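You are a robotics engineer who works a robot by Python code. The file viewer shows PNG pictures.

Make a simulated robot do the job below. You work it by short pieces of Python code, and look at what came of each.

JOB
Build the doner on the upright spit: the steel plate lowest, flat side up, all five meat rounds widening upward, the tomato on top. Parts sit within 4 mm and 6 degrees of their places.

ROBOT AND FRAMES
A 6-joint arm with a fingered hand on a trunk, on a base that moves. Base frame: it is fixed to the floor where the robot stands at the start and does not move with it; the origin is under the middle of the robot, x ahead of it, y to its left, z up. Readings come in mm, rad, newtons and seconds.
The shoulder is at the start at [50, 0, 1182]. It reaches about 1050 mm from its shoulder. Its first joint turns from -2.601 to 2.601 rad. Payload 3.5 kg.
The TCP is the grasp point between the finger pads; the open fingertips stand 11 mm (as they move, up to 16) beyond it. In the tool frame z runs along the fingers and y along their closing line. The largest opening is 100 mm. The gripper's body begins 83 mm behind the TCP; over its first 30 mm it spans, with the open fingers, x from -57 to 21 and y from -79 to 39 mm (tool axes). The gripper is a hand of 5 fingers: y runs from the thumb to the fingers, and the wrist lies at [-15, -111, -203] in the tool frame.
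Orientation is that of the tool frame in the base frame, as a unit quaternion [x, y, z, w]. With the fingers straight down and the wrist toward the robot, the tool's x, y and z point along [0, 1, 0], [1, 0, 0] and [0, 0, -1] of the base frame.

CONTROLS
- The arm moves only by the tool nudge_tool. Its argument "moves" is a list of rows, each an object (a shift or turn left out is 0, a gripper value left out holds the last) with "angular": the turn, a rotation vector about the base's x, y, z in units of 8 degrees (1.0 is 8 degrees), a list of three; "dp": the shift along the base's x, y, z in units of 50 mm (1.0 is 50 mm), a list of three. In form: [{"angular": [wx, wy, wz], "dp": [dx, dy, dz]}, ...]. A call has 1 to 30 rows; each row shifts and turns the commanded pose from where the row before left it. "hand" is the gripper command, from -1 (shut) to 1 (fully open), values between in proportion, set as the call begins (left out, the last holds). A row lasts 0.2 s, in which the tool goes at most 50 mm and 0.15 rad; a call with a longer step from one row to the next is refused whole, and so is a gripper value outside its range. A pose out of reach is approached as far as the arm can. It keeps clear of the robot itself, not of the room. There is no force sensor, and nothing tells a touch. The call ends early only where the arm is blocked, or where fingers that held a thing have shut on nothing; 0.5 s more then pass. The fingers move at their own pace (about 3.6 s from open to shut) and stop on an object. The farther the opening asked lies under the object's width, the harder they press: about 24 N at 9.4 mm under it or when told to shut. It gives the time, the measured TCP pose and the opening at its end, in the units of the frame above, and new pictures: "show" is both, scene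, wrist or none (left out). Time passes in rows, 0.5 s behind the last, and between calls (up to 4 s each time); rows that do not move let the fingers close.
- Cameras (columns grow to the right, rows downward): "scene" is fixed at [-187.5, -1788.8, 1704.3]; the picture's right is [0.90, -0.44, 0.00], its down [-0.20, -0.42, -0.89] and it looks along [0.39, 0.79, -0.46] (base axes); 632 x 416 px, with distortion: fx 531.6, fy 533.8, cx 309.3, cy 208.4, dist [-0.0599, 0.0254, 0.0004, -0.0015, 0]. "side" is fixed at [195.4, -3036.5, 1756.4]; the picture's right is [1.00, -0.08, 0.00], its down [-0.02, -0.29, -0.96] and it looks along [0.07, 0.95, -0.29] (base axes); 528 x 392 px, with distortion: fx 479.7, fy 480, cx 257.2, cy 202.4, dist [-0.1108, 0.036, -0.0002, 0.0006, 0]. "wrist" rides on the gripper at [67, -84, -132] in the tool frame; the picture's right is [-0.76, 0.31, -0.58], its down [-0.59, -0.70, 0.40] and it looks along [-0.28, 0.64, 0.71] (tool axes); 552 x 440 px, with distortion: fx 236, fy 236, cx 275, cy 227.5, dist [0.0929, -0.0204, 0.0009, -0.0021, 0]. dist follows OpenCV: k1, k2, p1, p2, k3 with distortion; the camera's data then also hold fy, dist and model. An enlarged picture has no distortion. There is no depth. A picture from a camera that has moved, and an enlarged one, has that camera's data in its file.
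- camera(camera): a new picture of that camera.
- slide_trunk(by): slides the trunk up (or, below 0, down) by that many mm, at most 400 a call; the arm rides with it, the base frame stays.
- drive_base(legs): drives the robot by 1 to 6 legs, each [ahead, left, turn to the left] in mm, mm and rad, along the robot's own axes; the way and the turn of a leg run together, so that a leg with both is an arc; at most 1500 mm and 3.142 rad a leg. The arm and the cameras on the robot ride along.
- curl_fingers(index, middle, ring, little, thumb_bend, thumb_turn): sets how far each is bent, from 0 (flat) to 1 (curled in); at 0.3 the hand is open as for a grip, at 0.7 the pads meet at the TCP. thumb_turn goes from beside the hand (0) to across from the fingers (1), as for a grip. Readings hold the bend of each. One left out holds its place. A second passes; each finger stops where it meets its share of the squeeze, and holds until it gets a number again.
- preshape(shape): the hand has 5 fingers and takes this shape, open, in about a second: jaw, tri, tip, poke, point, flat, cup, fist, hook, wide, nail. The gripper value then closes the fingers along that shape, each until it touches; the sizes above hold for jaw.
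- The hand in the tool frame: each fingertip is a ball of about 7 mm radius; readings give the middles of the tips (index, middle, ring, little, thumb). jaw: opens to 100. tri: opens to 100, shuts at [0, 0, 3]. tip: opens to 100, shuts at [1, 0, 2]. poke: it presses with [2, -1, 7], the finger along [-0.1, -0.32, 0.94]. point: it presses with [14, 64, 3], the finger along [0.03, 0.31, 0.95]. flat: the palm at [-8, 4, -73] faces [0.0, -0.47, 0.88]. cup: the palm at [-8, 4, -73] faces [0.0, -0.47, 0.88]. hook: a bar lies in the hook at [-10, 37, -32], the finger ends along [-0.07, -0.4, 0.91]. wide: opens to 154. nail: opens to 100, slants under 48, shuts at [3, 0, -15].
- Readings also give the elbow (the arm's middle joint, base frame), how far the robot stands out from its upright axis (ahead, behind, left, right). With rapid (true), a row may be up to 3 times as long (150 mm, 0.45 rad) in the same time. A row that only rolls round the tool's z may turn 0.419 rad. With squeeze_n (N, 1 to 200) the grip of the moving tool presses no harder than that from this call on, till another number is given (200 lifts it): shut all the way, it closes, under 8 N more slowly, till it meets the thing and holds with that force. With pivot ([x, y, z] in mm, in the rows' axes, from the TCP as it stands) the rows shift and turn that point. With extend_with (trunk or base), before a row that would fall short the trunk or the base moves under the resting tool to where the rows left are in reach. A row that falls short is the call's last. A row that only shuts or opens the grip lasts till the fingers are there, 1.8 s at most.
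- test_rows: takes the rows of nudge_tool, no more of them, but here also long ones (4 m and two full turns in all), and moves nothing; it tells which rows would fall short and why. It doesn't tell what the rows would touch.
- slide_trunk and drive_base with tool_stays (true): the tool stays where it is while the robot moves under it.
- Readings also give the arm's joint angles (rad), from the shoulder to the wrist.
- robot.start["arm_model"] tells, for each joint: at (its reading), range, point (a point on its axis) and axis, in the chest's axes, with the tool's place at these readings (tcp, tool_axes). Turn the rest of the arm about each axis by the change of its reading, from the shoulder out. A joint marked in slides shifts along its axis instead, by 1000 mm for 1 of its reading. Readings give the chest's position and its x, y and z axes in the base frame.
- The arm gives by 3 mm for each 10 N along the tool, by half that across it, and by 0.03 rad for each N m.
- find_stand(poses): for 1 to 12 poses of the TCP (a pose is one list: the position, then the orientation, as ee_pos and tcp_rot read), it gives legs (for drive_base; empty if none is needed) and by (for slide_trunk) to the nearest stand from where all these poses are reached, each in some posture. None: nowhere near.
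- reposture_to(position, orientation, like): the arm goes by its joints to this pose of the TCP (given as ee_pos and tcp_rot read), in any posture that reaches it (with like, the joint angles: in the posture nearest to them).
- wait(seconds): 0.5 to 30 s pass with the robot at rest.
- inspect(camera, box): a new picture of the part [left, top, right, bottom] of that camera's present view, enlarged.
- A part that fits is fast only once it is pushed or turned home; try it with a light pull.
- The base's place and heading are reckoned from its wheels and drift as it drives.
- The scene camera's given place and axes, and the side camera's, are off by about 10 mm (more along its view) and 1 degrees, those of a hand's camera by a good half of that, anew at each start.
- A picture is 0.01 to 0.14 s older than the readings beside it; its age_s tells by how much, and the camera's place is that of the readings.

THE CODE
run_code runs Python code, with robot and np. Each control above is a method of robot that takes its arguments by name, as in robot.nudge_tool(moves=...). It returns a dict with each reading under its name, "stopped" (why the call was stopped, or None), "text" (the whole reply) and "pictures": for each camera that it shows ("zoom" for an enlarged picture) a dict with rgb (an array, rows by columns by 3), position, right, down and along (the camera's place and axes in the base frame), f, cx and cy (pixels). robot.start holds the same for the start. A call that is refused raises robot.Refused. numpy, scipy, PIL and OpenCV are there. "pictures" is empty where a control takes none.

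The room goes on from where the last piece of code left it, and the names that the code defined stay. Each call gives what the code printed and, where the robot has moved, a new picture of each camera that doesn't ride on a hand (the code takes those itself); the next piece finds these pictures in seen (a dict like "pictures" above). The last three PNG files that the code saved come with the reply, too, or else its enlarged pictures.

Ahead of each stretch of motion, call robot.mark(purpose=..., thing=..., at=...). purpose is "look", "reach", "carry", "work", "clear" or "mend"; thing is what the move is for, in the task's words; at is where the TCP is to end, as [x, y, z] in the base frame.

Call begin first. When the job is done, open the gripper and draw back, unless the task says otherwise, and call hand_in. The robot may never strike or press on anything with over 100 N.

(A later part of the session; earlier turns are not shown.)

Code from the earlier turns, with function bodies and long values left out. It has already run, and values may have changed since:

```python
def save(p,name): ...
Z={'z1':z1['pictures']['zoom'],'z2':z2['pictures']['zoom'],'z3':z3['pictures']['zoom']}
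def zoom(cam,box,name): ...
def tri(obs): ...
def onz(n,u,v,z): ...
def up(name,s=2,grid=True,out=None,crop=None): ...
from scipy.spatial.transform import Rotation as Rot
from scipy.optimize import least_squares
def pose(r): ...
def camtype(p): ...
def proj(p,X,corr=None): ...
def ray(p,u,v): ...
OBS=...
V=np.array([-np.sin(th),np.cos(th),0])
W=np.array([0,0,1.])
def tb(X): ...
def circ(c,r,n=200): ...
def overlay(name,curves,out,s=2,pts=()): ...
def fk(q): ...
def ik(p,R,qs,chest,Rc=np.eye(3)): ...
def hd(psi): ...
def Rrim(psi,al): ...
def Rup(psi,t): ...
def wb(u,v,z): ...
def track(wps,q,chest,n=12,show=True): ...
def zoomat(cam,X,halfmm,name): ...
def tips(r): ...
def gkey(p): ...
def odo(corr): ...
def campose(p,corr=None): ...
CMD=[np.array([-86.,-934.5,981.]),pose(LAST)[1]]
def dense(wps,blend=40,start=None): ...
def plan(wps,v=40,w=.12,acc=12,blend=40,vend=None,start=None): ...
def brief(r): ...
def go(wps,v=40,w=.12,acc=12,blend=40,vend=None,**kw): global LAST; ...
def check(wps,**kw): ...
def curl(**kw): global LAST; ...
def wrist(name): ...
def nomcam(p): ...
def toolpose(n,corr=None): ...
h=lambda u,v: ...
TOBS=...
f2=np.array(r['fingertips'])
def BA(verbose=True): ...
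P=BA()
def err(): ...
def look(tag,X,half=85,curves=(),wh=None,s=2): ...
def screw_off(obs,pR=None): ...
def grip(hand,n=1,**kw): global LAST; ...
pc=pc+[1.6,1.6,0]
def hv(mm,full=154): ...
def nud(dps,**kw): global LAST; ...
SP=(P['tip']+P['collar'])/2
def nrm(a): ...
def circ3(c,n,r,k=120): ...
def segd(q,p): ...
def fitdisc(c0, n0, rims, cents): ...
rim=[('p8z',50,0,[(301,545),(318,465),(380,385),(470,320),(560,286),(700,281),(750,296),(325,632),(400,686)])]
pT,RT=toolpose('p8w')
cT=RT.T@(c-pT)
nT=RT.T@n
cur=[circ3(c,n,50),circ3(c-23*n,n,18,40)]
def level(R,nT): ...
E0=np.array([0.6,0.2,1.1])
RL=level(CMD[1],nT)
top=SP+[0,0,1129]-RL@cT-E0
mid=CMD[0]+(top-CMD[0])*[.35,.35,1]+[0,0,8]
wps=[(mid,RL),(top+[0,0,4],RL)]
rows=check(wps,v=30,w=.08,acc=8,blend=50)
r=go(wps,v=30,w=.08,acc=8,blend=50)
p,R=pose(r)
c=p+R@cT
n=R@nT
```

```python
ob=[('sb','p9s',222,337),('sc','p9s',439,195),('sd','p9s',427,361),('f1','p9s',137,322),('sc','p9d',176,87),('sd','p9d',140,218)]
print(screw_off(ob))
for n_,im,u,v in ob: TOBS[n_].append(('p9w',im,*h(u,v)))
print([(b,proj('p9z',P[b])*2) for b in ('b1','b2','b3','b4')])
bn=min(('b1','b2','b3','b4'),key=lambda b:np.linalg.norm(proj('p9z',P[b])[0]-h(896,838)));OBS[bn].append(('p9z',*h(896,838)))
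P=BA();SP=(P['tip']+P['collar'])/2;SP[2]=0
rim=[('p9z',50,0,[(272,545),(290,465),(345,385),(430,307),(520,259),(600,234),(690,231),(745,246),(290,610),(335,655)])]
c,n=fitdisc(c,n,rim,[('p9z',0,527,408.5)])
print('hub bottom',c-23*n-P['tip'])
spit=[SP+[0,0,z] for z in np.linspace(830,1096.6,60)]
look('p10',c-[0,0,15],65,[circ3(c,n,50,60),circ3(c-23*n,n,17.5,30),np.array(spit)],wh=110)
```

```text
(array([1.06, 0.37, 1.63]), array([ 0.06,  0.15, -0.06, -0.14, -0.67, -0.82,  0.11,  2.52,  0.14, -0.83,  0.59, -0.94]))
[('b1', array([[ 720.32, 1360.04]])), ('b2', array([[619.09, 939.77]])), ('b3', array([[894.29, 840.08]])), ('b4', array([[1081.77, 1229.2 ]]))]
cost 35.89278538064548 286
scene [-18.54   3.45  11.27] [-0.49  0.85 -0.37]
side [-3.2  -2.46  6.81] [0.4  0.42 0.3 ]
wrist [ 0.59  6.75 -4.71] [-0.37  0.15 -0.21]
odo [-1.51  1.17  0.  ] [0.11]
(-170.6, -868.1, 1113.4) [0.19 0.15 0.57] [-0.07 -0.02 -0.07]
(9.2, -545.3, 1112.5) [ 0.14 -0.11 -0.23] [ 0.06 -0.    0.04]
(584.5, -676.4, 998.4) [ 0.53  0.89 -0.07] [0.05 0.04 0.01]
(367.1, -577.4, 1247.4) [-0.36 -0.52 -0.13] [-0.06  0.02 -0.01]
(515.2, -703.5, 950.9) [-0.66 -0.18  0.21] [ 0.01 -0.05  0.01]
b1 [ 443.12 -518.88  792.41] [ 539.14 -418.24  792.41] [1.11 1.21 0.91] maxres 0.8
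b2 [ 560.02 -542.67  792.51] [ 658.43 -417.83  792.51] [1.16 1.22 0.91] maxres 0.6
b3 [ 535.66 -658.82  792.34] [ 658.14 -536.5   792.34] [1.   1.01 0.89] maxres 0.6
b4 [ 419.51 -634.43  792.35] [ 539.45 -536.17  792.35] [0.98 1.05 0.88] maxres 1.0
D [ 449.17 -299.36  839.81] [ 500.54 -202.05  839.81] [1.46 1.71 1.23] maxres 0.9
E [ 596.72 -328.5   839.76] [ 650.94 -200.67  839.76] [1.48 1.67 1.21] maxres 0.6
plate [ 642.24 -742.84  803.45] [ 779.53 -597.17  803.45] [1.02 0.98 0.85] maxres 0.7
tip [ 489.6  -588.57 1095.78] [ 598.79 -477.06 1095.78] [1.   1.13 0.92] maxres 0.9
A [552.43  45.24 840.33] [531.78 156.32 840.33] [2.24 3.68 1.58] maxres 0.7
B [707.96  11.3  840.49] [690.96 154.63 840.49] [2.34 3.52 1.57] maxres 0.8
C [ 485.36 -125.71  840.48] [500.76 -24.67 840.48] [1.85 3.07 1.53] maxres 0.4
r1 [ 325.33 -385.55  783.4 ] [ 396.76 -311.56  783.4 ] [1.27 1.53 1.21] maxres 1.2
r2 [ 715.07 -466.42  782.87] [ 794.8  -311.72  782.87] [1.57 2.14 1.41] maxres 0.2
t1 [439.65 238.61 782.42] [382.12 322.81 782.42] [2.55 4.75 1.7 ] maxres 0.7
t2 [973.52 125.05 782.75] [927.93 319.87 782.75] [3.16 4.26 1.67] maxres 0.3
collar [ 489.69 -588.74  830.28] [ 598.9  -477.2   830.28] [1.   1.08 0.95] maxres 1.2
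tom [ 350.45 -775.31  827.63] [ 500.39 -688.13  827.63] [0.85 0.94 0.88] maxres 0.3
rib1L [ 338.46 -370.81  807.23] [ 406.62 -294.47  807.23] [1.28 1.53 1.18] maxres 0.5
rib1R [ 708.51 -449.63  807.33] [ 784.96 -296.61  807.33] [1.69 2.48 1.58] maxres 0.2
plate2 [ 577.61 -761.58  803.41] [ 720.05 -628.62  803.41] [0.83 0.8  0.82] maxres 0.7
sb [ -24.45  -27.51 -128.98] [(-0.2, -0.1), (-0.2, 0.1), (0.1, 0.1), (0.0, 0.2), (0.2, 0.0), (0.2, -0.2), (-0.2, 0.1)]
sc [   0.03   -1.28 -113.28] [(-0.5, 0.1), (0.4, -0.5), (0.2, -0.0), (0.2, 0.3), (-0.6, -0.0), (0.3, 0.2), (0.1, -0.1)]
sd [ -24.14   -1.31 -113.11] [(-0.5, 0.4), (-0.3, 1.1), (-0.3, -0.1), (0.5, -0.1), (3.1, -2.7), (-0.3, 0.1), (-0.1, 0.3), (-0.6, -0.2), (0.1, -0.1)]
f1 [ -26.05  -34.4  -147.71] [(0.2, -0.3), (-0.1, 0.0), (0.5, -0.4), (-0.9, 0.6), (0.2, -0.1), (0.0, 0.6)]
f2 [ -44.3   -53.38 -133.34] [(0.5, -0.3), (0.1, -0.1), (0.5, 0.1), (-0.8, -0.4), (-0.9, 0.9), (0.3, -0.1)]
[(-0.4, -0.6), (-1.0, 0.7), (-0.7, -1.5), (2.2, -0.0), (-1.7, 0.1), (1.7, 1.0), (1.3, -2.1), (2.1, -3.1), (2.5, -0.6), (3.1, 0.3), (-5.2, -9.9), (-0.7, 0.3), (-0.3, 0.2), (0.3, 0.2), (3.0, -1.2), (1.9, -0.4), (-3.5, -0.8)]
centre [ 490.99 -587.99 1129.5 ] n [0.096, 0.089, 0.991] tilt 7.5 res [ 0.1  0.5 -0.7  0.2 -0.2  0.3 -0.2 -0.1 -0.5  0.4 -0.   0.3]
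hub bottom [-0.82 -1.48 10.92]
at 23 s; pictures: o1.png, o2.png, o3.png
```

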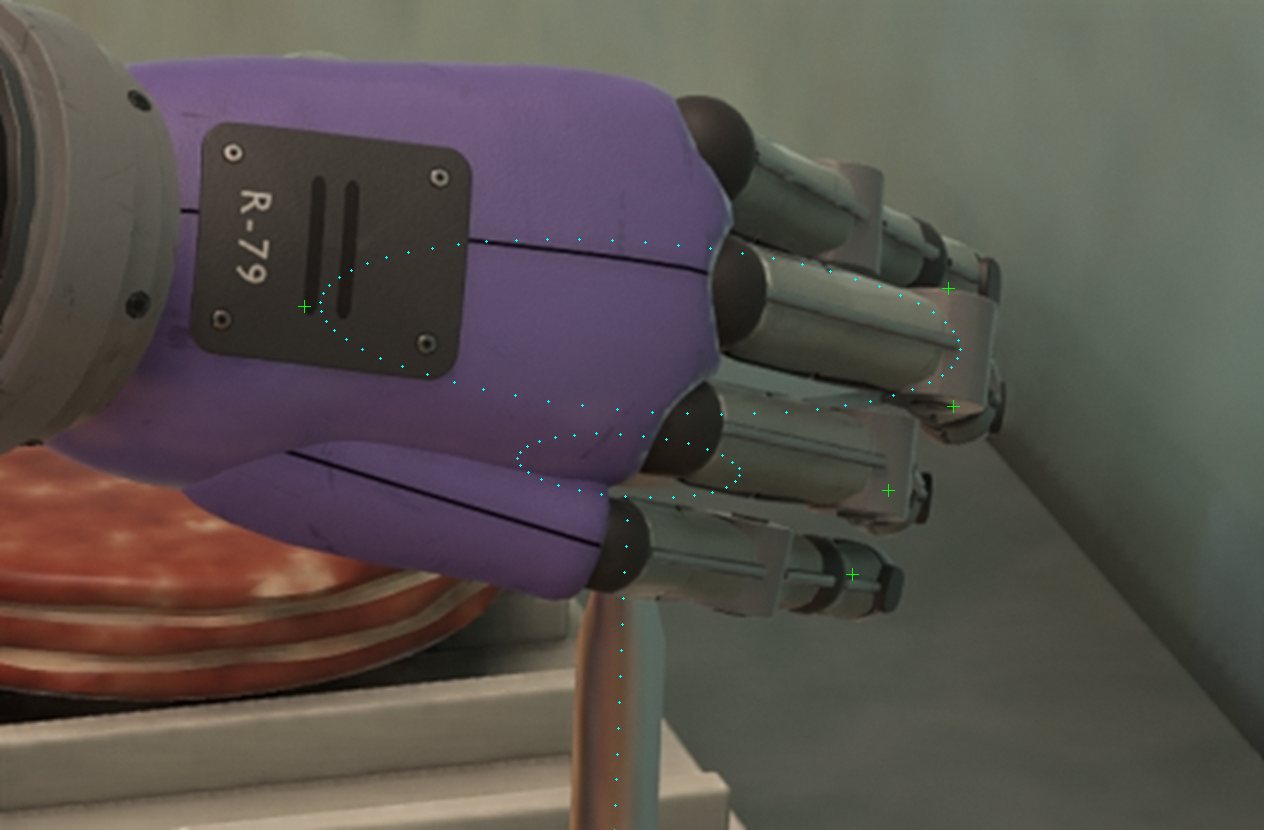

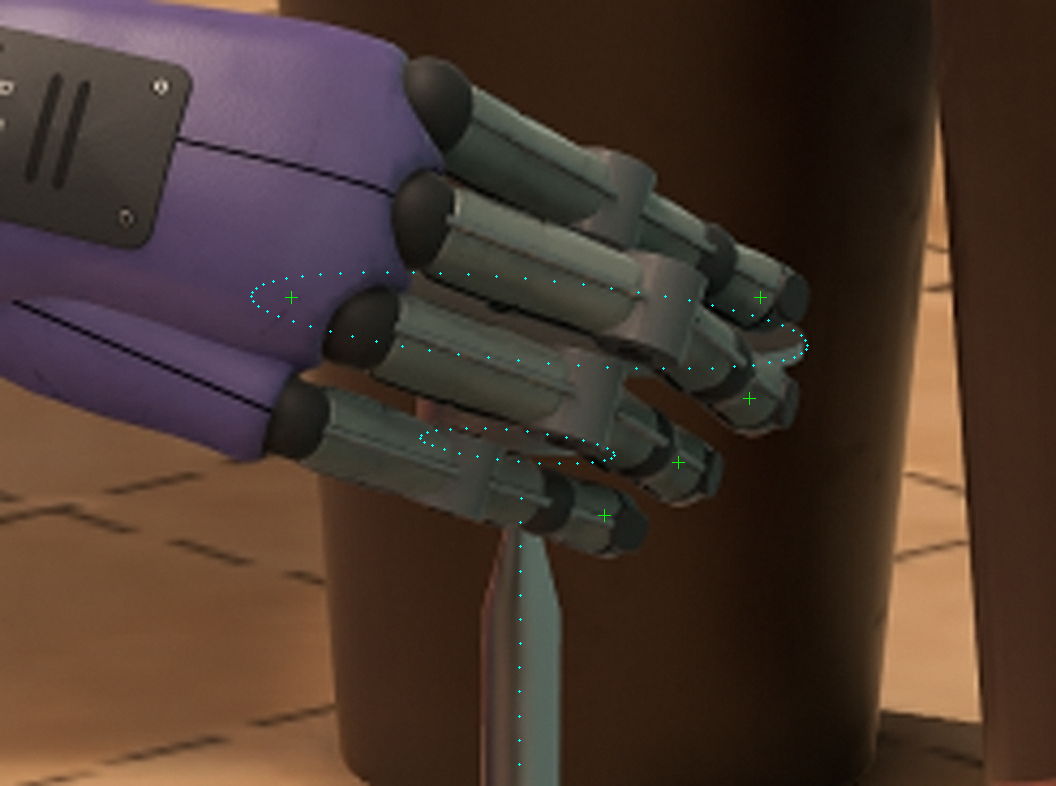

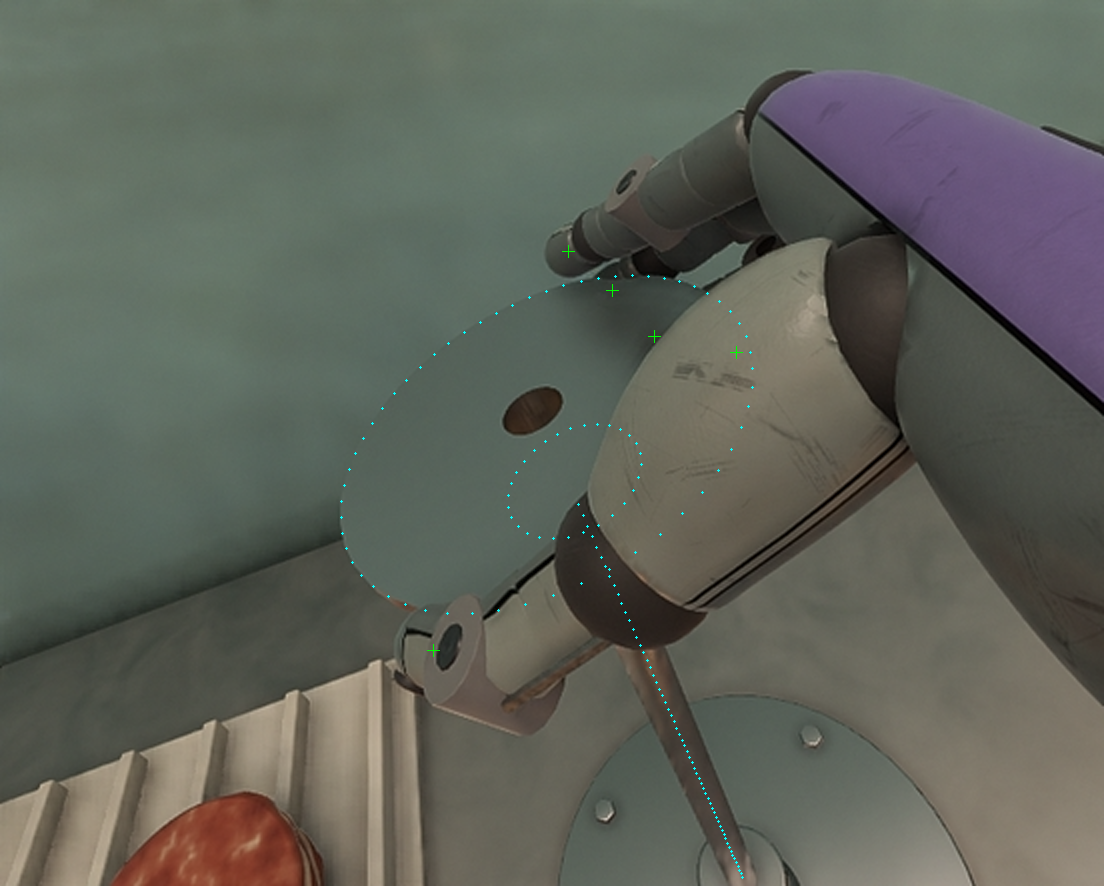

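```python
def aim(c,n,z,wn,frac=1.):
    p,R=toolpose(wn);ax=np.cross(n,W);s=np.linalg.norm(ax);Rl=Rot.from_rotvec(ax/max(s,1e-9)*np.arctan2(s,n@W)*frac).as_matrix()
    return CMD[0]+(SP+[0,0,z]-c)-(Rl-np.eye(3))@(c-p),Rl@CMD[1]
a,Ra=aim(c,n,1122,'p9w',.9)
wps=[(a,Ra),(a-[0,0,45],Ra)]
check(wps,v=10,w=.05,acc=5,blend=10)
r=go(wps,v=10,w=.05,acc=5,blend=10)
c=SP+[0,0,1077]
look('p11',c-[0,0,10],65,[circ3(c,W,50,60),np.array(spit)],wh=80,s=1)
```

```text
9 rows; q min [0.661, 1.482, 0.031, 1.002, -0.822, -0.197] max [0.68, 1.629, 0.034, 1.274, -0.771, 0.023] end [0.68, 1.482, 0.033, 1.274, -0.771, -0.197] dq [0.01 0.03 0.   0.08 0.01 0.04]
9 rows
t 24.7 stopped None pos [ 490.5 -587.6 1079.2] tb [ 599.47 -475.92 1079.2 ] err [1.71 0.06 1.57] [ 0.07 -0.21 -0.17] w 88.5 bend [0.36, 0.35, 0.42, 0.43, 0.34, 0.98] 
 q [0.674, 1.485, 0.0, 0.035, 1.274, -0.764, -0.195] chest [-177.1, -321.9, 1181.4] 
 tips [[5.4, 49.2, 2.2], [-12.6, 50.9, 4.6], [-26.9, 42.7, 0.2], [-42.4, 41.7, -15.3], [-1.4, -53.7, 3.5]]
at 25 s; pictures: scene, side, o1.png, o2.png, o3.png
```

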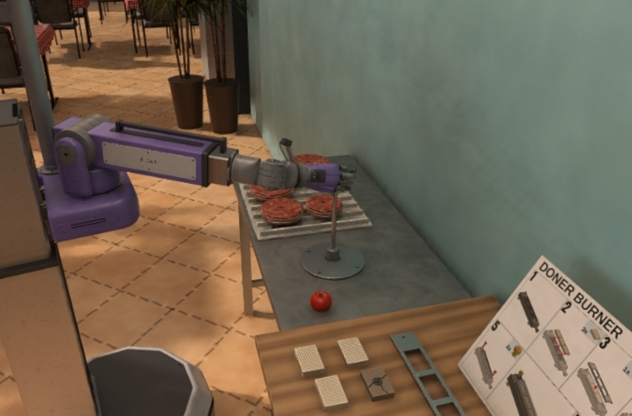

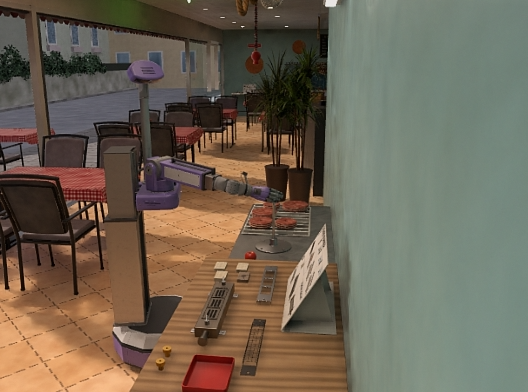

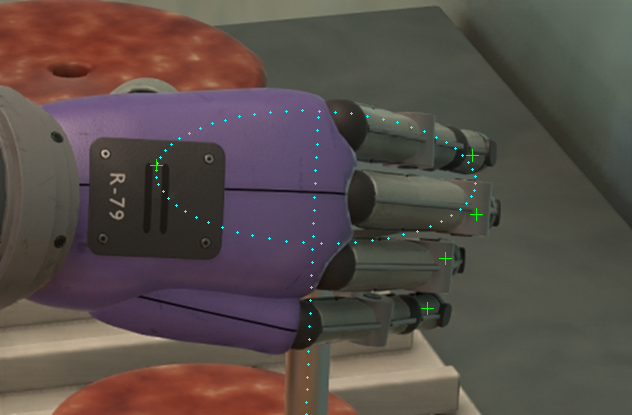

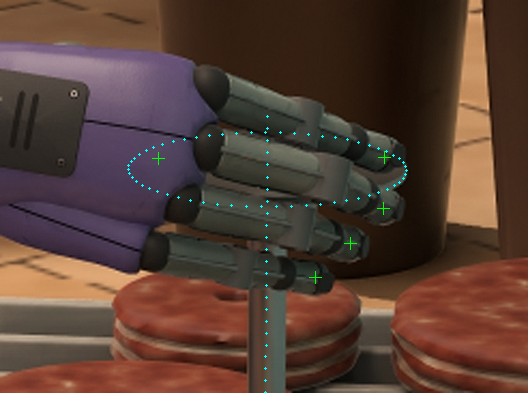

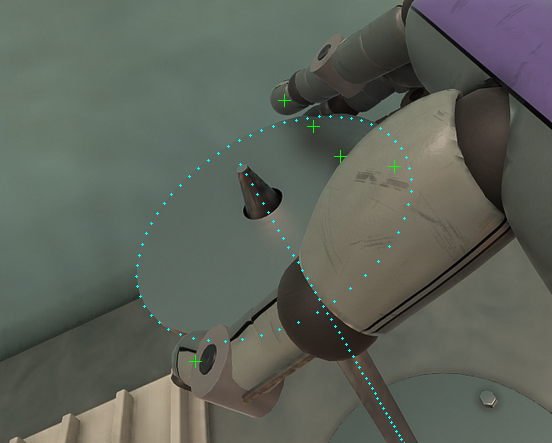

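```python
wps=[(CMD[0]-[0,0,1077-853.5],None)]
check(wps,v=25,acc=8,vend=3)
r=go(wps,v=25,acc=8,vend=3)
c=SP+[0,0,853.5]
look('p12',c-[0,0,10],65,[circ3(c,W,50,60),np.array(spit)],wh=80,s=1)
def intool(wn,obs):
    X,e=tri([(im,*h(u,v)) for im,u,v in obs]);p,R=toolpose(wn);return (R.T@(X-p)).round(1)
def onx(wn,im,u,v,x):
    p,R=toolpose(wn);o,d=ray(im,*h(u,v));o,d=R.T@(o-p),R.T@d;return (o+d*(x-o[0])/d[0]).round(1)
print('151 IP',intool('w1',[('h4',221,556),('h5',349,663)]),onx('w1','h4',221,556,-9),onx('w1','h5',349,663,-9),onx('w1','w1',504,709,9))
print('151 MCPthumb',intool('w1',[('h4',310,421),('h5',425,512)]),onx('w1','h4',310,421,0))
print('151 PIP mid',intool('w1',[('h4',843,412),('h5',1003,380)]),'ring',intool('w1',[('h4',786,456),('h5',978,457)]),'lit',intool('w1',[('h4',701,465),('h5',921,511)]))
print('MCP little',intool('w1',[('h4',575,362),('h5',778,446)]),'ring',intool('w1',[('h4',630,326),('h5',795,378)]))
print('127 IP',intool('w2',[('h6',290,316),('h7',210,293)]),onx('w2','h6',290,316,-9),onx('w2','w2a',224,480,9))
print('95 IP',intool('p6w',[('p6s',292,356),('p6d',225,276)]),onx('p6w','p6z',456,728,9))
print('95 PIP mid',onx('p6w','p6s',1014,461,-20),'ring',intool('p6w',[('p6s',941,541),('p6d',625,425)]),'lit',intool('p6w',[('p6s',821,591),('p6d',494,436)]))
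print('MCPs',[intool('p9w',[('p9s',*a),('p9d',*b)]) for a,b in [((703,168),(443,104)),((718,310),(432,220)),((672,445),(378,329)),((605,563),(308,417))]])
```

```text
15 rows; q min [0.679, 1.087, 0.033, 1.274, -0.771, -0.777] max [0.68, 1.482, 0.098, 1.702, -0.729, -0.197] end [0.679, 1.087, 0.098, 1.702, -0.737, -0.777] dq [0.   0.05 0.01 0.05 0.01 0.07]
15 rows
t 28.1 stopped None pos [ 490.1 -586.6  856.7] tb [ 598.87 -475.03  856.7 ] err [1.31 1.06 2.57] [ 0.07 -0.21 -0.17] w 88.5 bend [0.36, 0.35, 0.42, 0.43, 0.34, 0.99] 
 q [0.672, 1.089, 0.0, 0.098, 1.709, -0.731, -0.78] chest [-177.0, -322.0, 1181.4] 
 tips [[5.4, 49.2, 2.2], [-12.6, 50.9, 4.6], [-26.9, 42.7, 0.2], [-42.4, 41.7, -15.3], [-1.4, -53.7, 3.5]]
151 IP [ -8.4 -65.7 -23.5] [ -9.  -65.8 -23.6] [ -9.  -65.7 -24. ] [  9.  -67.1 -31.6]
151 MCPthumb [ -3.7 -45.5 -52.3] [  0.  -45.9 -51. ]
151 PIP mid [-17.6  71.2 -55.1] ring [-35.4  60.3 -51.7] lit [-52.2  44.1 -56.3]
MCP little [-48.   18.4 -79.1] ring [-28.6  27.4 -79.7]
127 IP [-11.9 -64.9 -25.9] [ -9.  -65.3 -21.2] [  9.  -67.3 -33.7]
95 IP [ -7.8 -57.2 -19.3] [  9.  -57.9 -20.9]
95 PIP mid [-20.   55.8 -41.5] ring [-36.4  46.8 -41.9] lit [-51.6  30.6 -47.8]
MCPs [array([ 11.9,  28.5, -78. ]), array([ -9.1,  32.3, -77.2]), array([-29.4,  27. , -77. ]), array([-47.4,  19. , -79.4])]
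at 28 s; pictures: scene, side, o1.png, o2.png, o3.png
```

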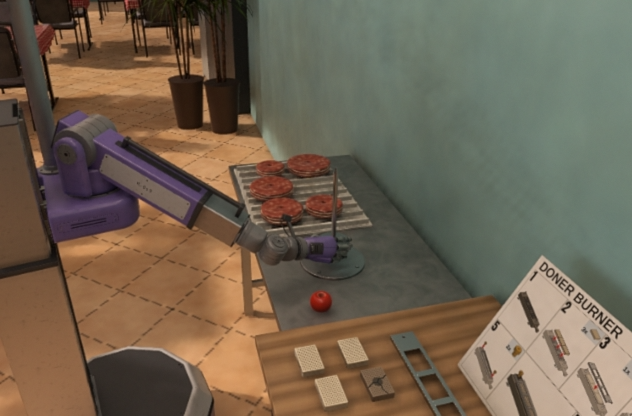

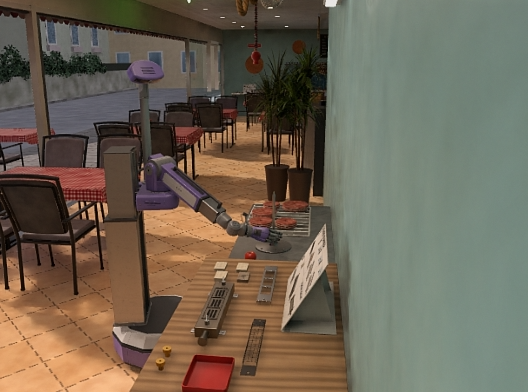

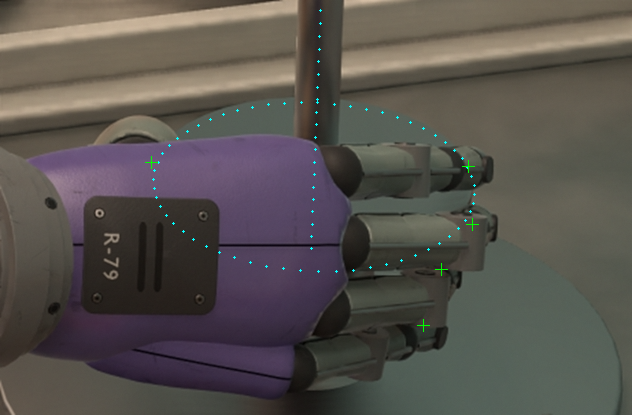

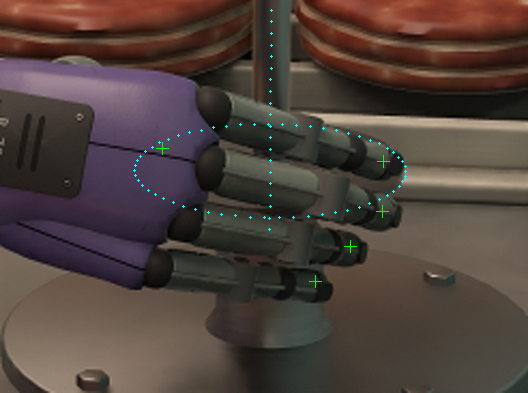

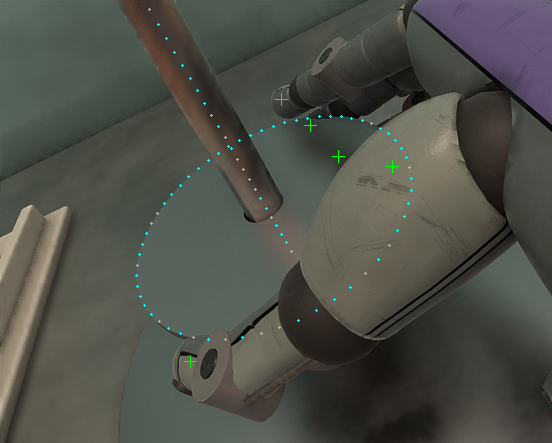

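```python
MCP=np.array([[11.9,28.5,-78],[-9.1,32.3,-77.2],[-29.4,27,-77.5],[-47.4,19,-79.4]]);L1=[40,43,41,34];L2=[42,46,42,34]
def handpts(ft):
    ft=np.array(ft);caps=[]
    for i in range(4):
        d=ft[i]-MCP[i];D=np.linalg.norm(d);e=d/D;a=min(L1[i],(L1[i]**2-L2[i]**2+D*D)/(2*D));b=np.sqrt(max(0,L1[i]**2-a*a))
        pip=MCP[i]+a*e+b*np.array([0,e[2],-e[1]]);caps+=[(MCP[i],pip,9),(pip,ft[i],7.5)]
    ip=np.array([0,max(-66,ft[4][1]-4),-21.])
    caps+=[((2,-30,-85),(-2,-45,-52),15),((-2,-45,-52),ip,10),(ip,ft[4],8.5)]
    caps+=[((x,-50,-122),(x,20,-85),15) for x in (7,-12,-32)]+[((-47,-25,-100),(-47,19,-79),11),((-13,-62,-140),(-14,-70,-150),35),((-14,-90,-175),(-15,-111,-203),55),((67,-84,-132),(67,-84,-133),25)]
    return np.array([np.r_[np.array(a)+(np.array(b)-a)*s,rad] for a,b,rad in caps for s in np.linspace(0,1,7)])
def cyl(X,c,rad,z0,z1):
    a=np.linalg.norm(X[:,:2]-c[:2],axis=1)-rad;b=np.maximum(z0-X[:,2],X[:,2]-z1)
    return np.where((a>0)&(b>0),np.hypot(a,b),np.maximum(a,b))
RAD={'A':56,'E':64,'D':72,'C':80,'B':88}
OBST={'spit':(SP,6,790,1096),'stack':(SP,50,830,853.5),'tom':(P['tom'],30,783,832)}
OBST.update({k:(P[k].copy(),RAD[k],810,840) for k in RAD})
def clear(wps,ft,skip=0,**kw):
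    rows,pk,Rk=plan(wps,**dict(kw,v=8,w=.024));H=handpts(ft);out={}
    for i,(p,R) in enumerate(zip(pk,Rk)):
        if i<skip: continue
        X=R.apply(H[:,:3])+p
        for k,o in OBST.items():
            d=(cyl(X,*o)-H[:,3]).min()
            if k not in out or d<out[k][0]: out[k]=(round(float(d),1),round(i/len(pk),2))
    print('clear',{k:v for k,v in out.items() if v[0]<60})
RA=Rrim(20,30);gA=P['A']+6*hd(20);gA[2]=826
wps=[(wb(570,-485,895),Rrim(30,42)),(wb(540,-465,915),Rrim(3,30)),(wb(532,-330,915),Rrim(3,30)),(gA-E0+[0,0,75]-60*V,RA),(gA-E0+[0,0,50],RA)]
rows=check(wps,v=45,w=.13);clear(wps,f2);print(robot.test_rows(moves=rows)['text'])
```

```text
27 rows; q min [-0.693, 1.087, -0.003, -0.827, -1.413, -0.777] max [0.679, 1.402, 0.254, 1.702, -0.258, 2.448] end [-0.693, 1.382, 0.254, -0.82, -1.413, 2.448] dq [0.1  0.04 0.03 0.63 0.18 0.64]
clear {'spit': (44.0, 0.43), 'stack': (8.8, 0.0), 'A': (26.4, 0.99), 'D': (51.1, 0.77), 'C': (31.0, 0.98)}
would fall short: row 8, 9 (row 8: joint 3 at its end (1 is at the shoulder); short by 7.0 mm and 0.07 rad; another posture of the arm reaches the last pose; with extend_with the robot looks for a place from which the rows are in reach)
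fingertips at the last pose, as now bent (base frame): [[573.0, -1.0, 877.0], [559.0, -5.0, 867.0], [542.0, 2.0, 863.0], [521.0, -2.0, 868.0], [552.0, 100.0, 873.0]]
at 28 s; pictures: scene, side
```

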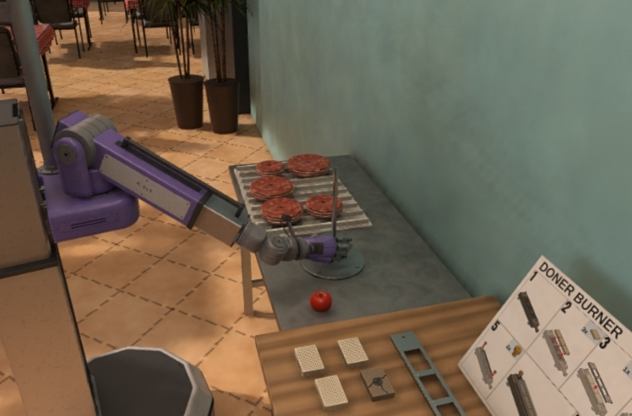

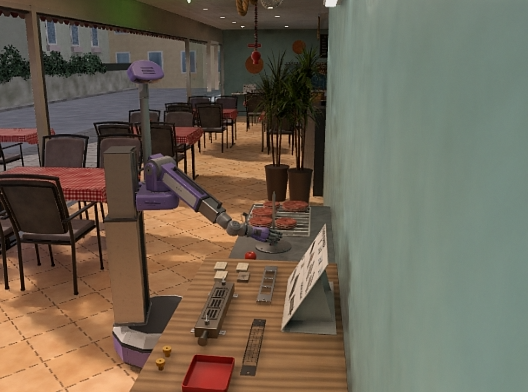

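```python
RA=Rrim(32,30);gA=P['A']+6*hd(32);gA[2]=826
wps=[(wb(588,-492,890),Rrim(52,38)),(wb(556,-478,915),Rrim(20,30)),(wb(542,-380,915),Rrim(15,30)),(gA-E0+[0,0,80]-70*V,RA),(gA-E0+[0,0,50],RA)]
rows=check(wps,v=45,w=.13);clear(wps,f2);print(robot.test_rows(moves=rows)['text'])
```

```text
26 rows; q min [-0.678, 1.087, -0.007, -0.827, -1.245, -0.777] max [0.679, 1.4, 0.224, 1.702, -0.478, 2.3] end [-0.678, 1.374, 0.224, -0.827, -1.245, 2.3] dq [0.11 0.06 0.03 0.33 0.12 0.38]
clear {'spit': (17.6, 0.41), 'stack': (8.8, 0.0), 'A': (26.3, 0.99), 'D': (53.9, 0.76), 'C': (34.8, 0.97), 'B': (53.8, 0.99)}
would fall short: row 11, 12, 13 (row 11: joint 3 at its end (1 is at the shoulder); short by 34.0 mm and 0.035 rad; another posture of the arm reaches the last pose; with extend_with the robot looks for a place from which the rows are in reach)
fingertips at the last pose, as now bent (base frame): [[582.0, 4.0, 877.0], [569.0, -3.0, 866.0], [552.0, 0.0, 862.0], [532.0, -7.0, 867.0], [541.0, 98.0, 872.0]]
at 28 s; pictures: scene, side
```

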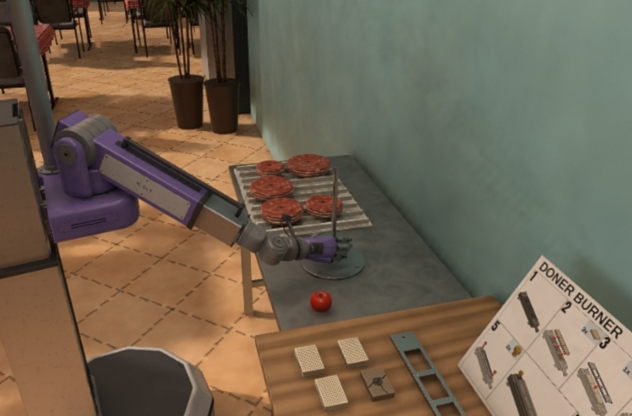

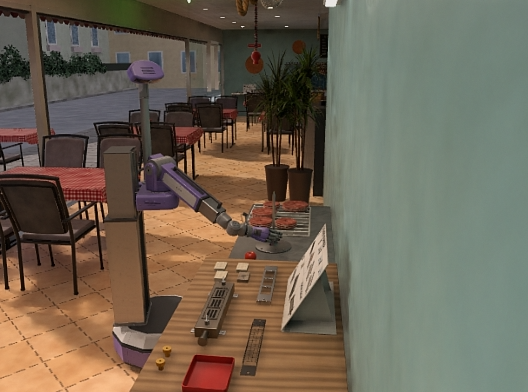

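```python
RA=Rrim(40,30);gA=P['A']+6*hd(40);gA[2]=826
wps=[(wb(592,-488,930),Rrim(58,52)),(wb(592,-484,1165),Rrim(45,30)),(wb(590,-370,1165),Rrim(42,30)),(gA-E0+[0,0,95]-50*V,RA),(gA-E0+[0,0,50],RA)]
rows=check(wps,v=46,w=.13);clear(wps,f2);t=robot.test_rows(moves=rows)['text'];print(t)
if t.startswith('every'):
    robot.mark(purpose='clear',thing='steel plate',at=CMD[0].tolist())
    r=grip(hv(136),n=3)
    if r['width']>112:
        robot.mark(purpose='reach',thing='smallest meat round',at=gA.tolist())
        r=go(wps,v=46,w=.13)
        look('a1',P['A']+[0,0,30],100,[circ(P['A'],56,60)],wh=90)
```

```text
27 rows; q min [-0.662, 1.087, 0.014, -0.818, -1.131, -0.777] max [0.679, 1.869, 0.206, 1.702, -0.685, 2.192] end [-0.662, 1.368, 0.206, -0.818, -1.129, 2.192] dq [0.09 0.11 0.03 0.29 0.11 0.26]
clear {'spit': (43.0, 0.21), 'stack': (8.8, 0.0), 'A': (26.3, 0.99), 'C': (40.8, 0.99), 'B': (46.9, 0.99)}
every row is in reach
fingertips at the last pose, as now bent (base frame): [[587.0, 8.0, 877.0], [575.0, -1.0, 866.0], [558.0, 0.0, 862.0], [539.0, -10.0, 867.0], [533.0, 96.0, 872.0]]
t 31.0 stopped None pos [ 490.4 -586.7  856.2] tb [ 599.19 -475.06  856.2 ] err [1.61 0.96 2.07] [ 0.01 -0.06 -0.19] w 135.3 bend [0.19, 0.2, 0.18, 0.06, 0.0, 1.0] 
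 q [0.672, 1.089, 0.0, 0.098, 1.707, -0.731, -0.78] chest [-177.3, -321.8, 1181.4] 
 tips [[5.3, 72.7, -11.1], [-11.6, 74.8, -7.6], [-26.6, 74.6, -10.6], [-44.9, 69.2, -33.5], [0.4, -76.0, -9.2]]
wide
27 rows
t 37.5 stopped None pos [556.6  46.2 877.4] tb [535.67 158.11 877.4 ] err [-0.51 -1.68  2.5 ] [-0.27  0.02  0.4 ] w 135.3 bend [0.19, 0.2, 0.18, 0.06, 0.0, 1.0] 
 q [-0.66, 1.37, 0.0, 0.204, -0.819, -1.127, 2.18] chest [-176.6, -319.2, 1181.5] 
 tips [[5.3, 72.7, -11.1], [-11.6, 74.8, -7.6], [-26.6, 74.6, -10.6], [-44.9, 69.2, -33.5], [0.4, -76.0, -9.2]]
at 38 s; pictures: scene, side, o1.png, o2.png, o3.png
```

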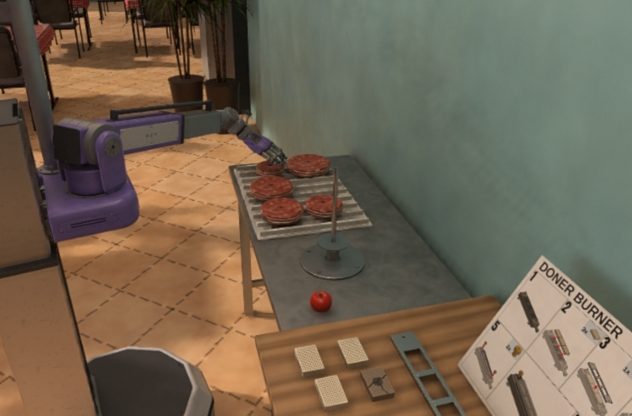

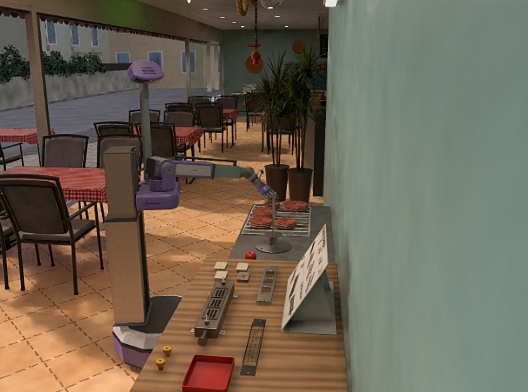

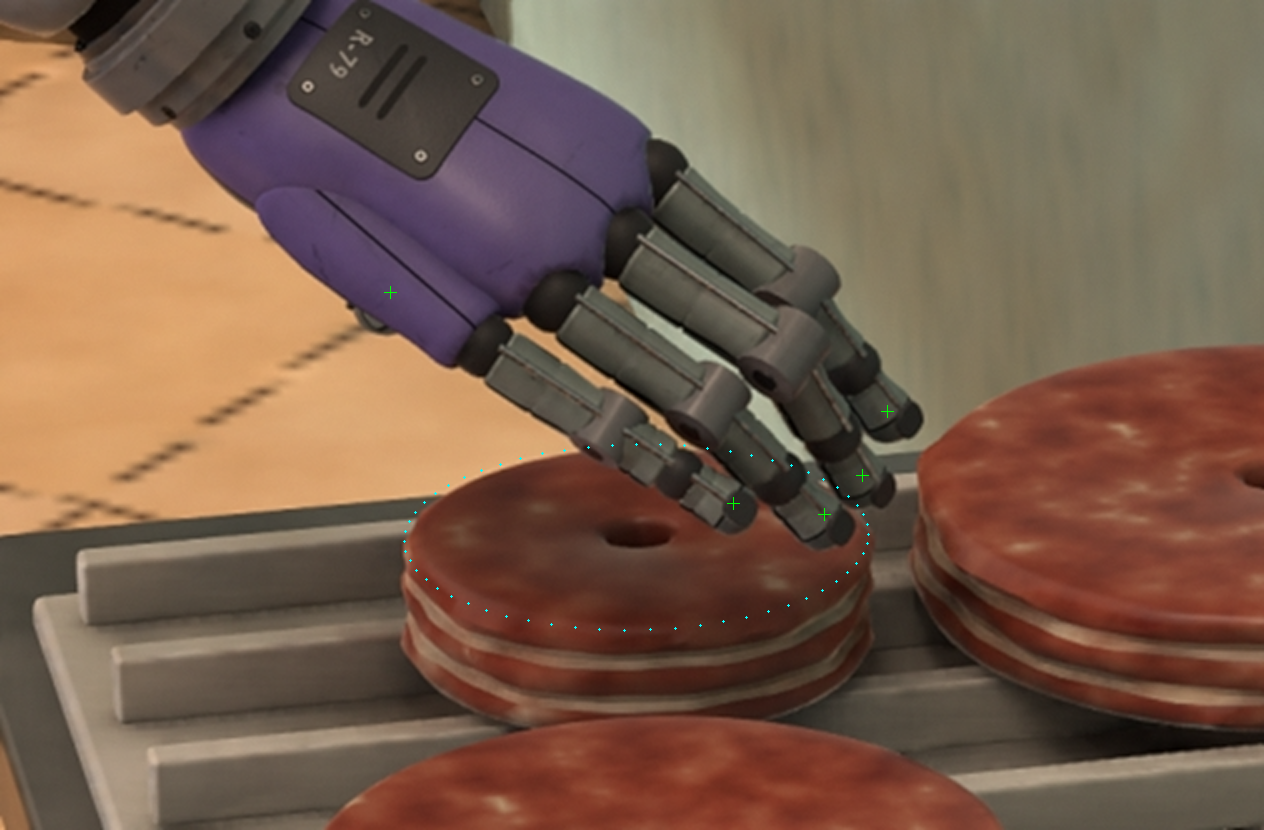

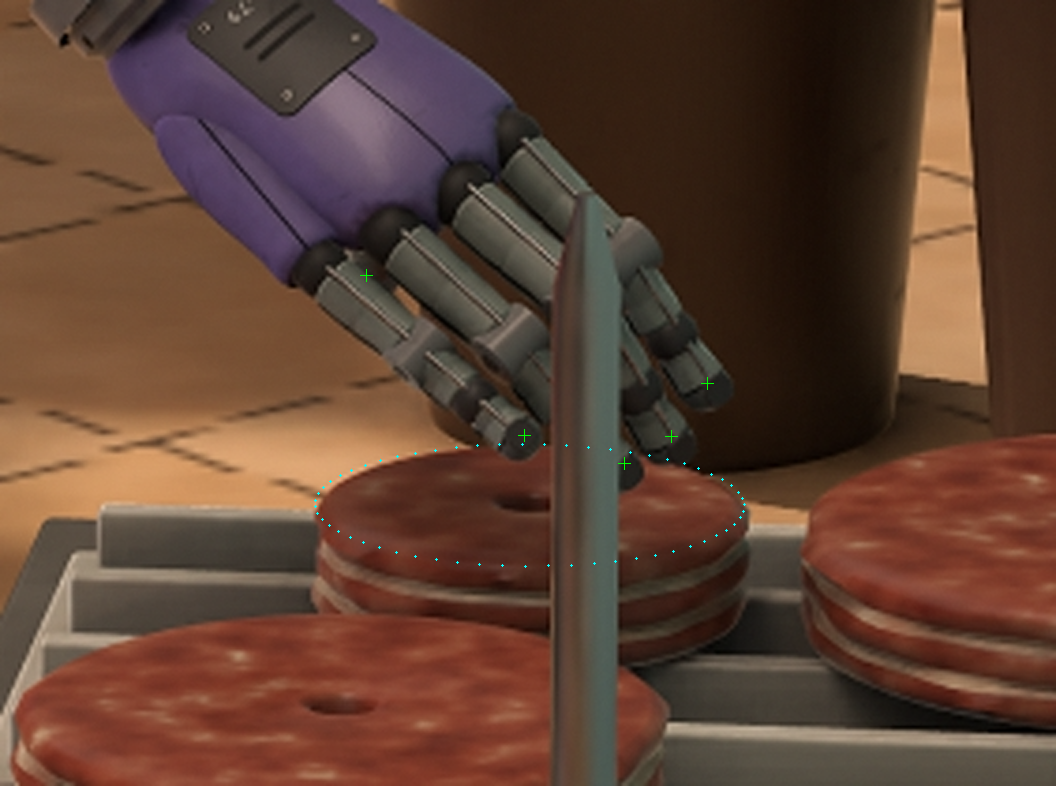

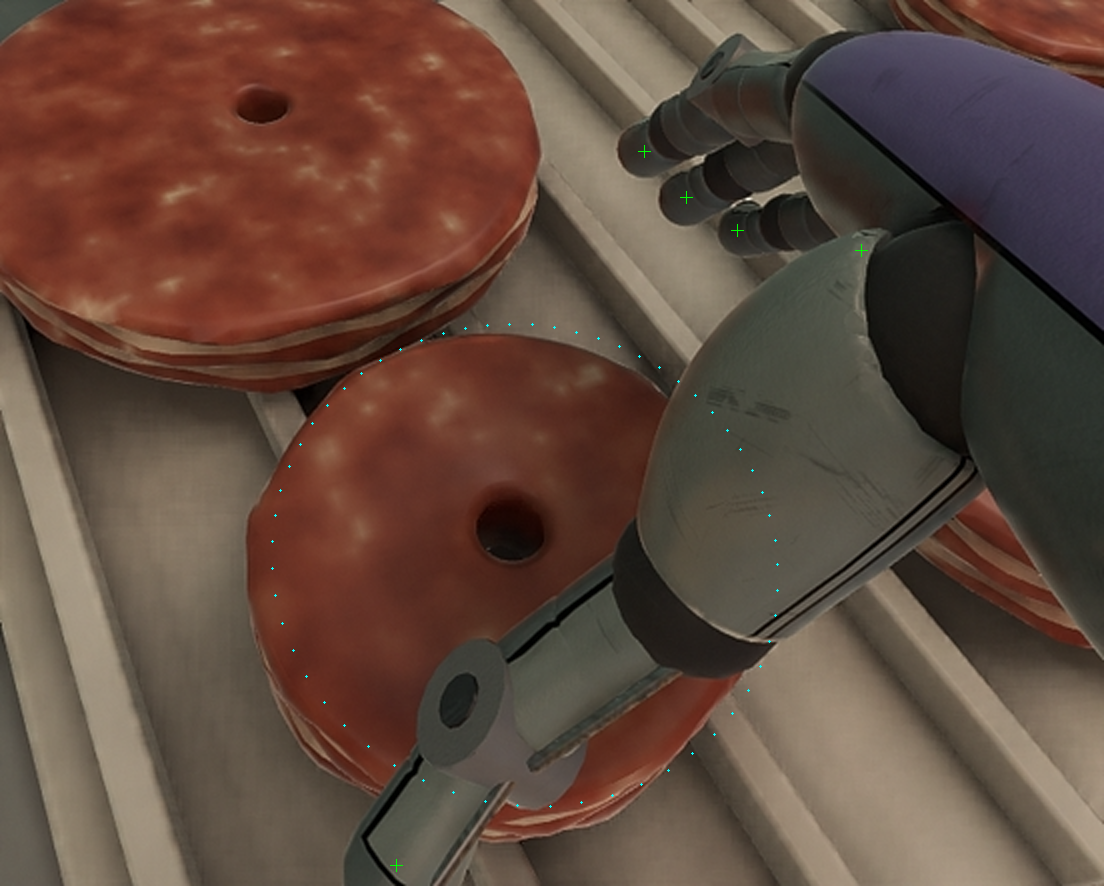

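```python
ob=[('sb','a1s',308,86),('sc','a1s',477,79),('sd','a1s',420,156),('f1','a1s',252,29),('f2','a1s',168,112),('sb','a1d',205,27),('sc','a1d',356,37),('sd','a1d',287,95)]
for n_,im,u,v in ob: TOBS[n_].append(('a1w',im,*h(u,v)))
OBS['A'].append(('a1z',*h(510,526)));OBS['B'].append(('a1z',*h(262,103)))
OBS['tip'].append(('p11z',242.5,169))
P=BA();SP=(P['tip']+P['collar'])/2;SP[2]=0
print(toolpose('a1w')[0]-CMD[0])
zoomat('scene',SP+[0,0,845],50,'k1');overlay('k1',[circ(SP+[0,0,853.3],50,60)],'o1.png')
ribs=[np.array([wb(u,v,810) for u in np.linspace(406,786,60)]) for v0 in (-90,-30,30,90) for v in (tb(P['A'])[1]+v0-4.5,tb(P['A'])[1]+v0+4.5)]
overlay('a1z',ribs+[circ(P['A'],56,60),circ(P['B'],88,90)],'o2.png')
```

```text
cost 38.1897325136379 320
scene [-19.45   5.17  11.84] [-0.43  0.89 -0.33]
side [-9.02 -1.57  7.9 ] [0.41 0.56 0.32]
wrist [ 0.53  6.64 -4.97] [-0.39  0.13 -0.18]
odo [-1.41  1.42  0.  ] [0.12]
(-170.6, -868.1, 1113.4) [0.11 0.31 0.51] [-0.08 -0.03 -0.08]
(9.2, -545.3, 1112.5) [ 0.08 -0.07 -0.16] [ 0.06 -0.02  0.05]
(584.5, -676.4, 998.4) [0.45 0.91 0.08] [0.06 0.04 0.02]
(367.1, -577.4, 1247.4) [-0.37 -0.57  0.04] [-0.05  0.01 -0.01]
(515.2, -703.5, 950.9) [-0.73 -0.14  0.26] [ 0.   -0.05 -0.  ]
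(356.9, -587.3, 1184.4) [-0.41 -0.28  0.01] [ 0.02 -0.02  0.  ]
(509.6, 117.1, 1022.6) [ 0.35  0.02 -0.08] [-0.01  0.03 -0.  ]
b1 [ 443.75 -518.35  791.87] [ 539.64 -417.59  791.87] [0.89 0.87 0.8 ] maxres 0.8
b2 [ 560.64 -542.23  791.97] [ 658.95 -417.28  791.97] [0.94 0.88 0.81] maxres 0.6
b3 [ 536.04 -658.52  791.81] [ 658.44 -536.14  791.81] [0.88 0.76 0.79] maxres 0.6
b4 [ 419.9  -634.03  791.82] [ 539.75 -535.7   791.82] [0.85 0.78 0.79] maxres 1.0
D [ 450.41 -298.15  839.08] [ 501.51 -200.62  839.08] [1.02 1.22 0.99] maxres 0.8
E [ 597.96 -327.55  839.08] [ 651.96 -199.49  839.08] [1.07 1.22 0.99] maxres 0.4
plate [ 642.47 -742.72  802.95] [ 779.73 -597.    802.95] [0.93 0.78 0.78] maxres 0.9
tip [ 490.09 -588.22 1095.07] [ 599.2  -476.61 1095.07] [0.81 0.75 0.75] maxres 0.8
A [554.95  49.14 838.94] [533.45 160.66 838.94] [1.01 1.12 0.99] maxres 0.6
B [710.59  14.34 839.37] [692.91 158.14 839.37] [1.13 1.24 1.02] maxres 0.6
C [ 487.16 -123.35  839.44] [502.05 -22.   839.44] [1.22 2.35 1.24] maxres 0.3
r1 [ 326.24 -384.49  782.64] [ 397.43 -310.34  782.64] [0.92 1.1  1.01] maxres 1.1
r2 [ 716.18 -465.49  782.  ] [ 795.7  -310.58  782.  ] [1.3  1.84 1.23] maxres 0.2
t1 [442.15 242.39 781.29] [383.81 327.01 781.29] [1.53 3.5  1.46] maxres 0.9
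t2 [976.49 127.7  781.74] [930.3  323.07 781.74] [2.16 3.3  1.43] maxres 0.4
collar [ 490.19 -588.33  829.77] [ 599.31 -476.7   829.77] [0.83 0.79 0.86] maxres 1.1
tom [ 350.53 -775.13  827.22] [ 500.43 -687.94  827.22] [0.82 0.82 0.83] maxres 0.3
rib1L [ 339.37 -369.78  806.55] [ 407.31 -293.28  806.55] [0.93 1.11 1.01] maxres 0.7
rib1R [ 709.54 -448.86  806.6 ] [ 785.83 -295.65  806.6 ] [1.44 2.23 1.48] maxres 0.1
plate2 [ 577.73 -761.52  802.94] [ 720.15 -628.54  802.94] [0.79 0.72 0.75] maxres 0.6
sb [ -24.8   -27.45 -128.86] [(-0.2, -0.1), (-0.2, 0.2), (0.1, 0.1), (0.1, 0.2), (0.2, -0.0), (0.2, -0.2), (-0.2, -0.0), (-0.1, -0.0), (-0.1, 0.2)]
sc [  -0.38   -1.19 -113.24] [(-0.4, 0.0), (0.4, -0.6), (0.2, -0.0), (0.2, 0.3), (-0.6, -0.0), (0.2, 0.2), (0.1, -0.2), (0.1, 0.2), (-0.0, 0.2)]
sd [ -24.61   -1.26 -113.1 ] [(-0.4, 0.4), (-0.3, 1.1), (-0.4, -0.1), (0.4, -0.1), (3.1, -2.8), (-0.3, 0.2), (-0.2, 0.3), (-0.7, -0.0), (0.1, -0.0), (0.3, -0.3), (0.6, -0.0)]
f1 [ -26.38  -34.33 -147.54] [(0.2, -0.3), (-0.1, 0.1), (0.5, -0.4), (-0.9, 0.6), (0.2, -0.2), (0.2, 0.4), (-0.4, 0.0)]
f2 [ -44.62  -53.32 -133.2 ] [(0.5, -0.3), (0.1, -0.0), (0.5, 0.2), (-0.6, -0.3), (-0.9, 0.8), (0.3, -0.1), (-0.1, -0.0)]
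[(-0.9, -0.8), (-1.5, 0.3), (-1.1, -1.8), (2.5, 0.1), (-1.5, 0.1), (1.9, 1.0), (0.7, -2.2), (2.3, -3.5), (2.6, -0.9), (2.5, 0.2), (-5.3, -10.4), (-0.6, 0.4), (-0.2, 0.3), (0.4, 0.2), (2.9, -1.7), (1.7, -1.1), (-3.4, -1.8)]
[-0.49 -2.63  0.27]
at 38 s; pictures: k1.png, o1.png, o2.png
```

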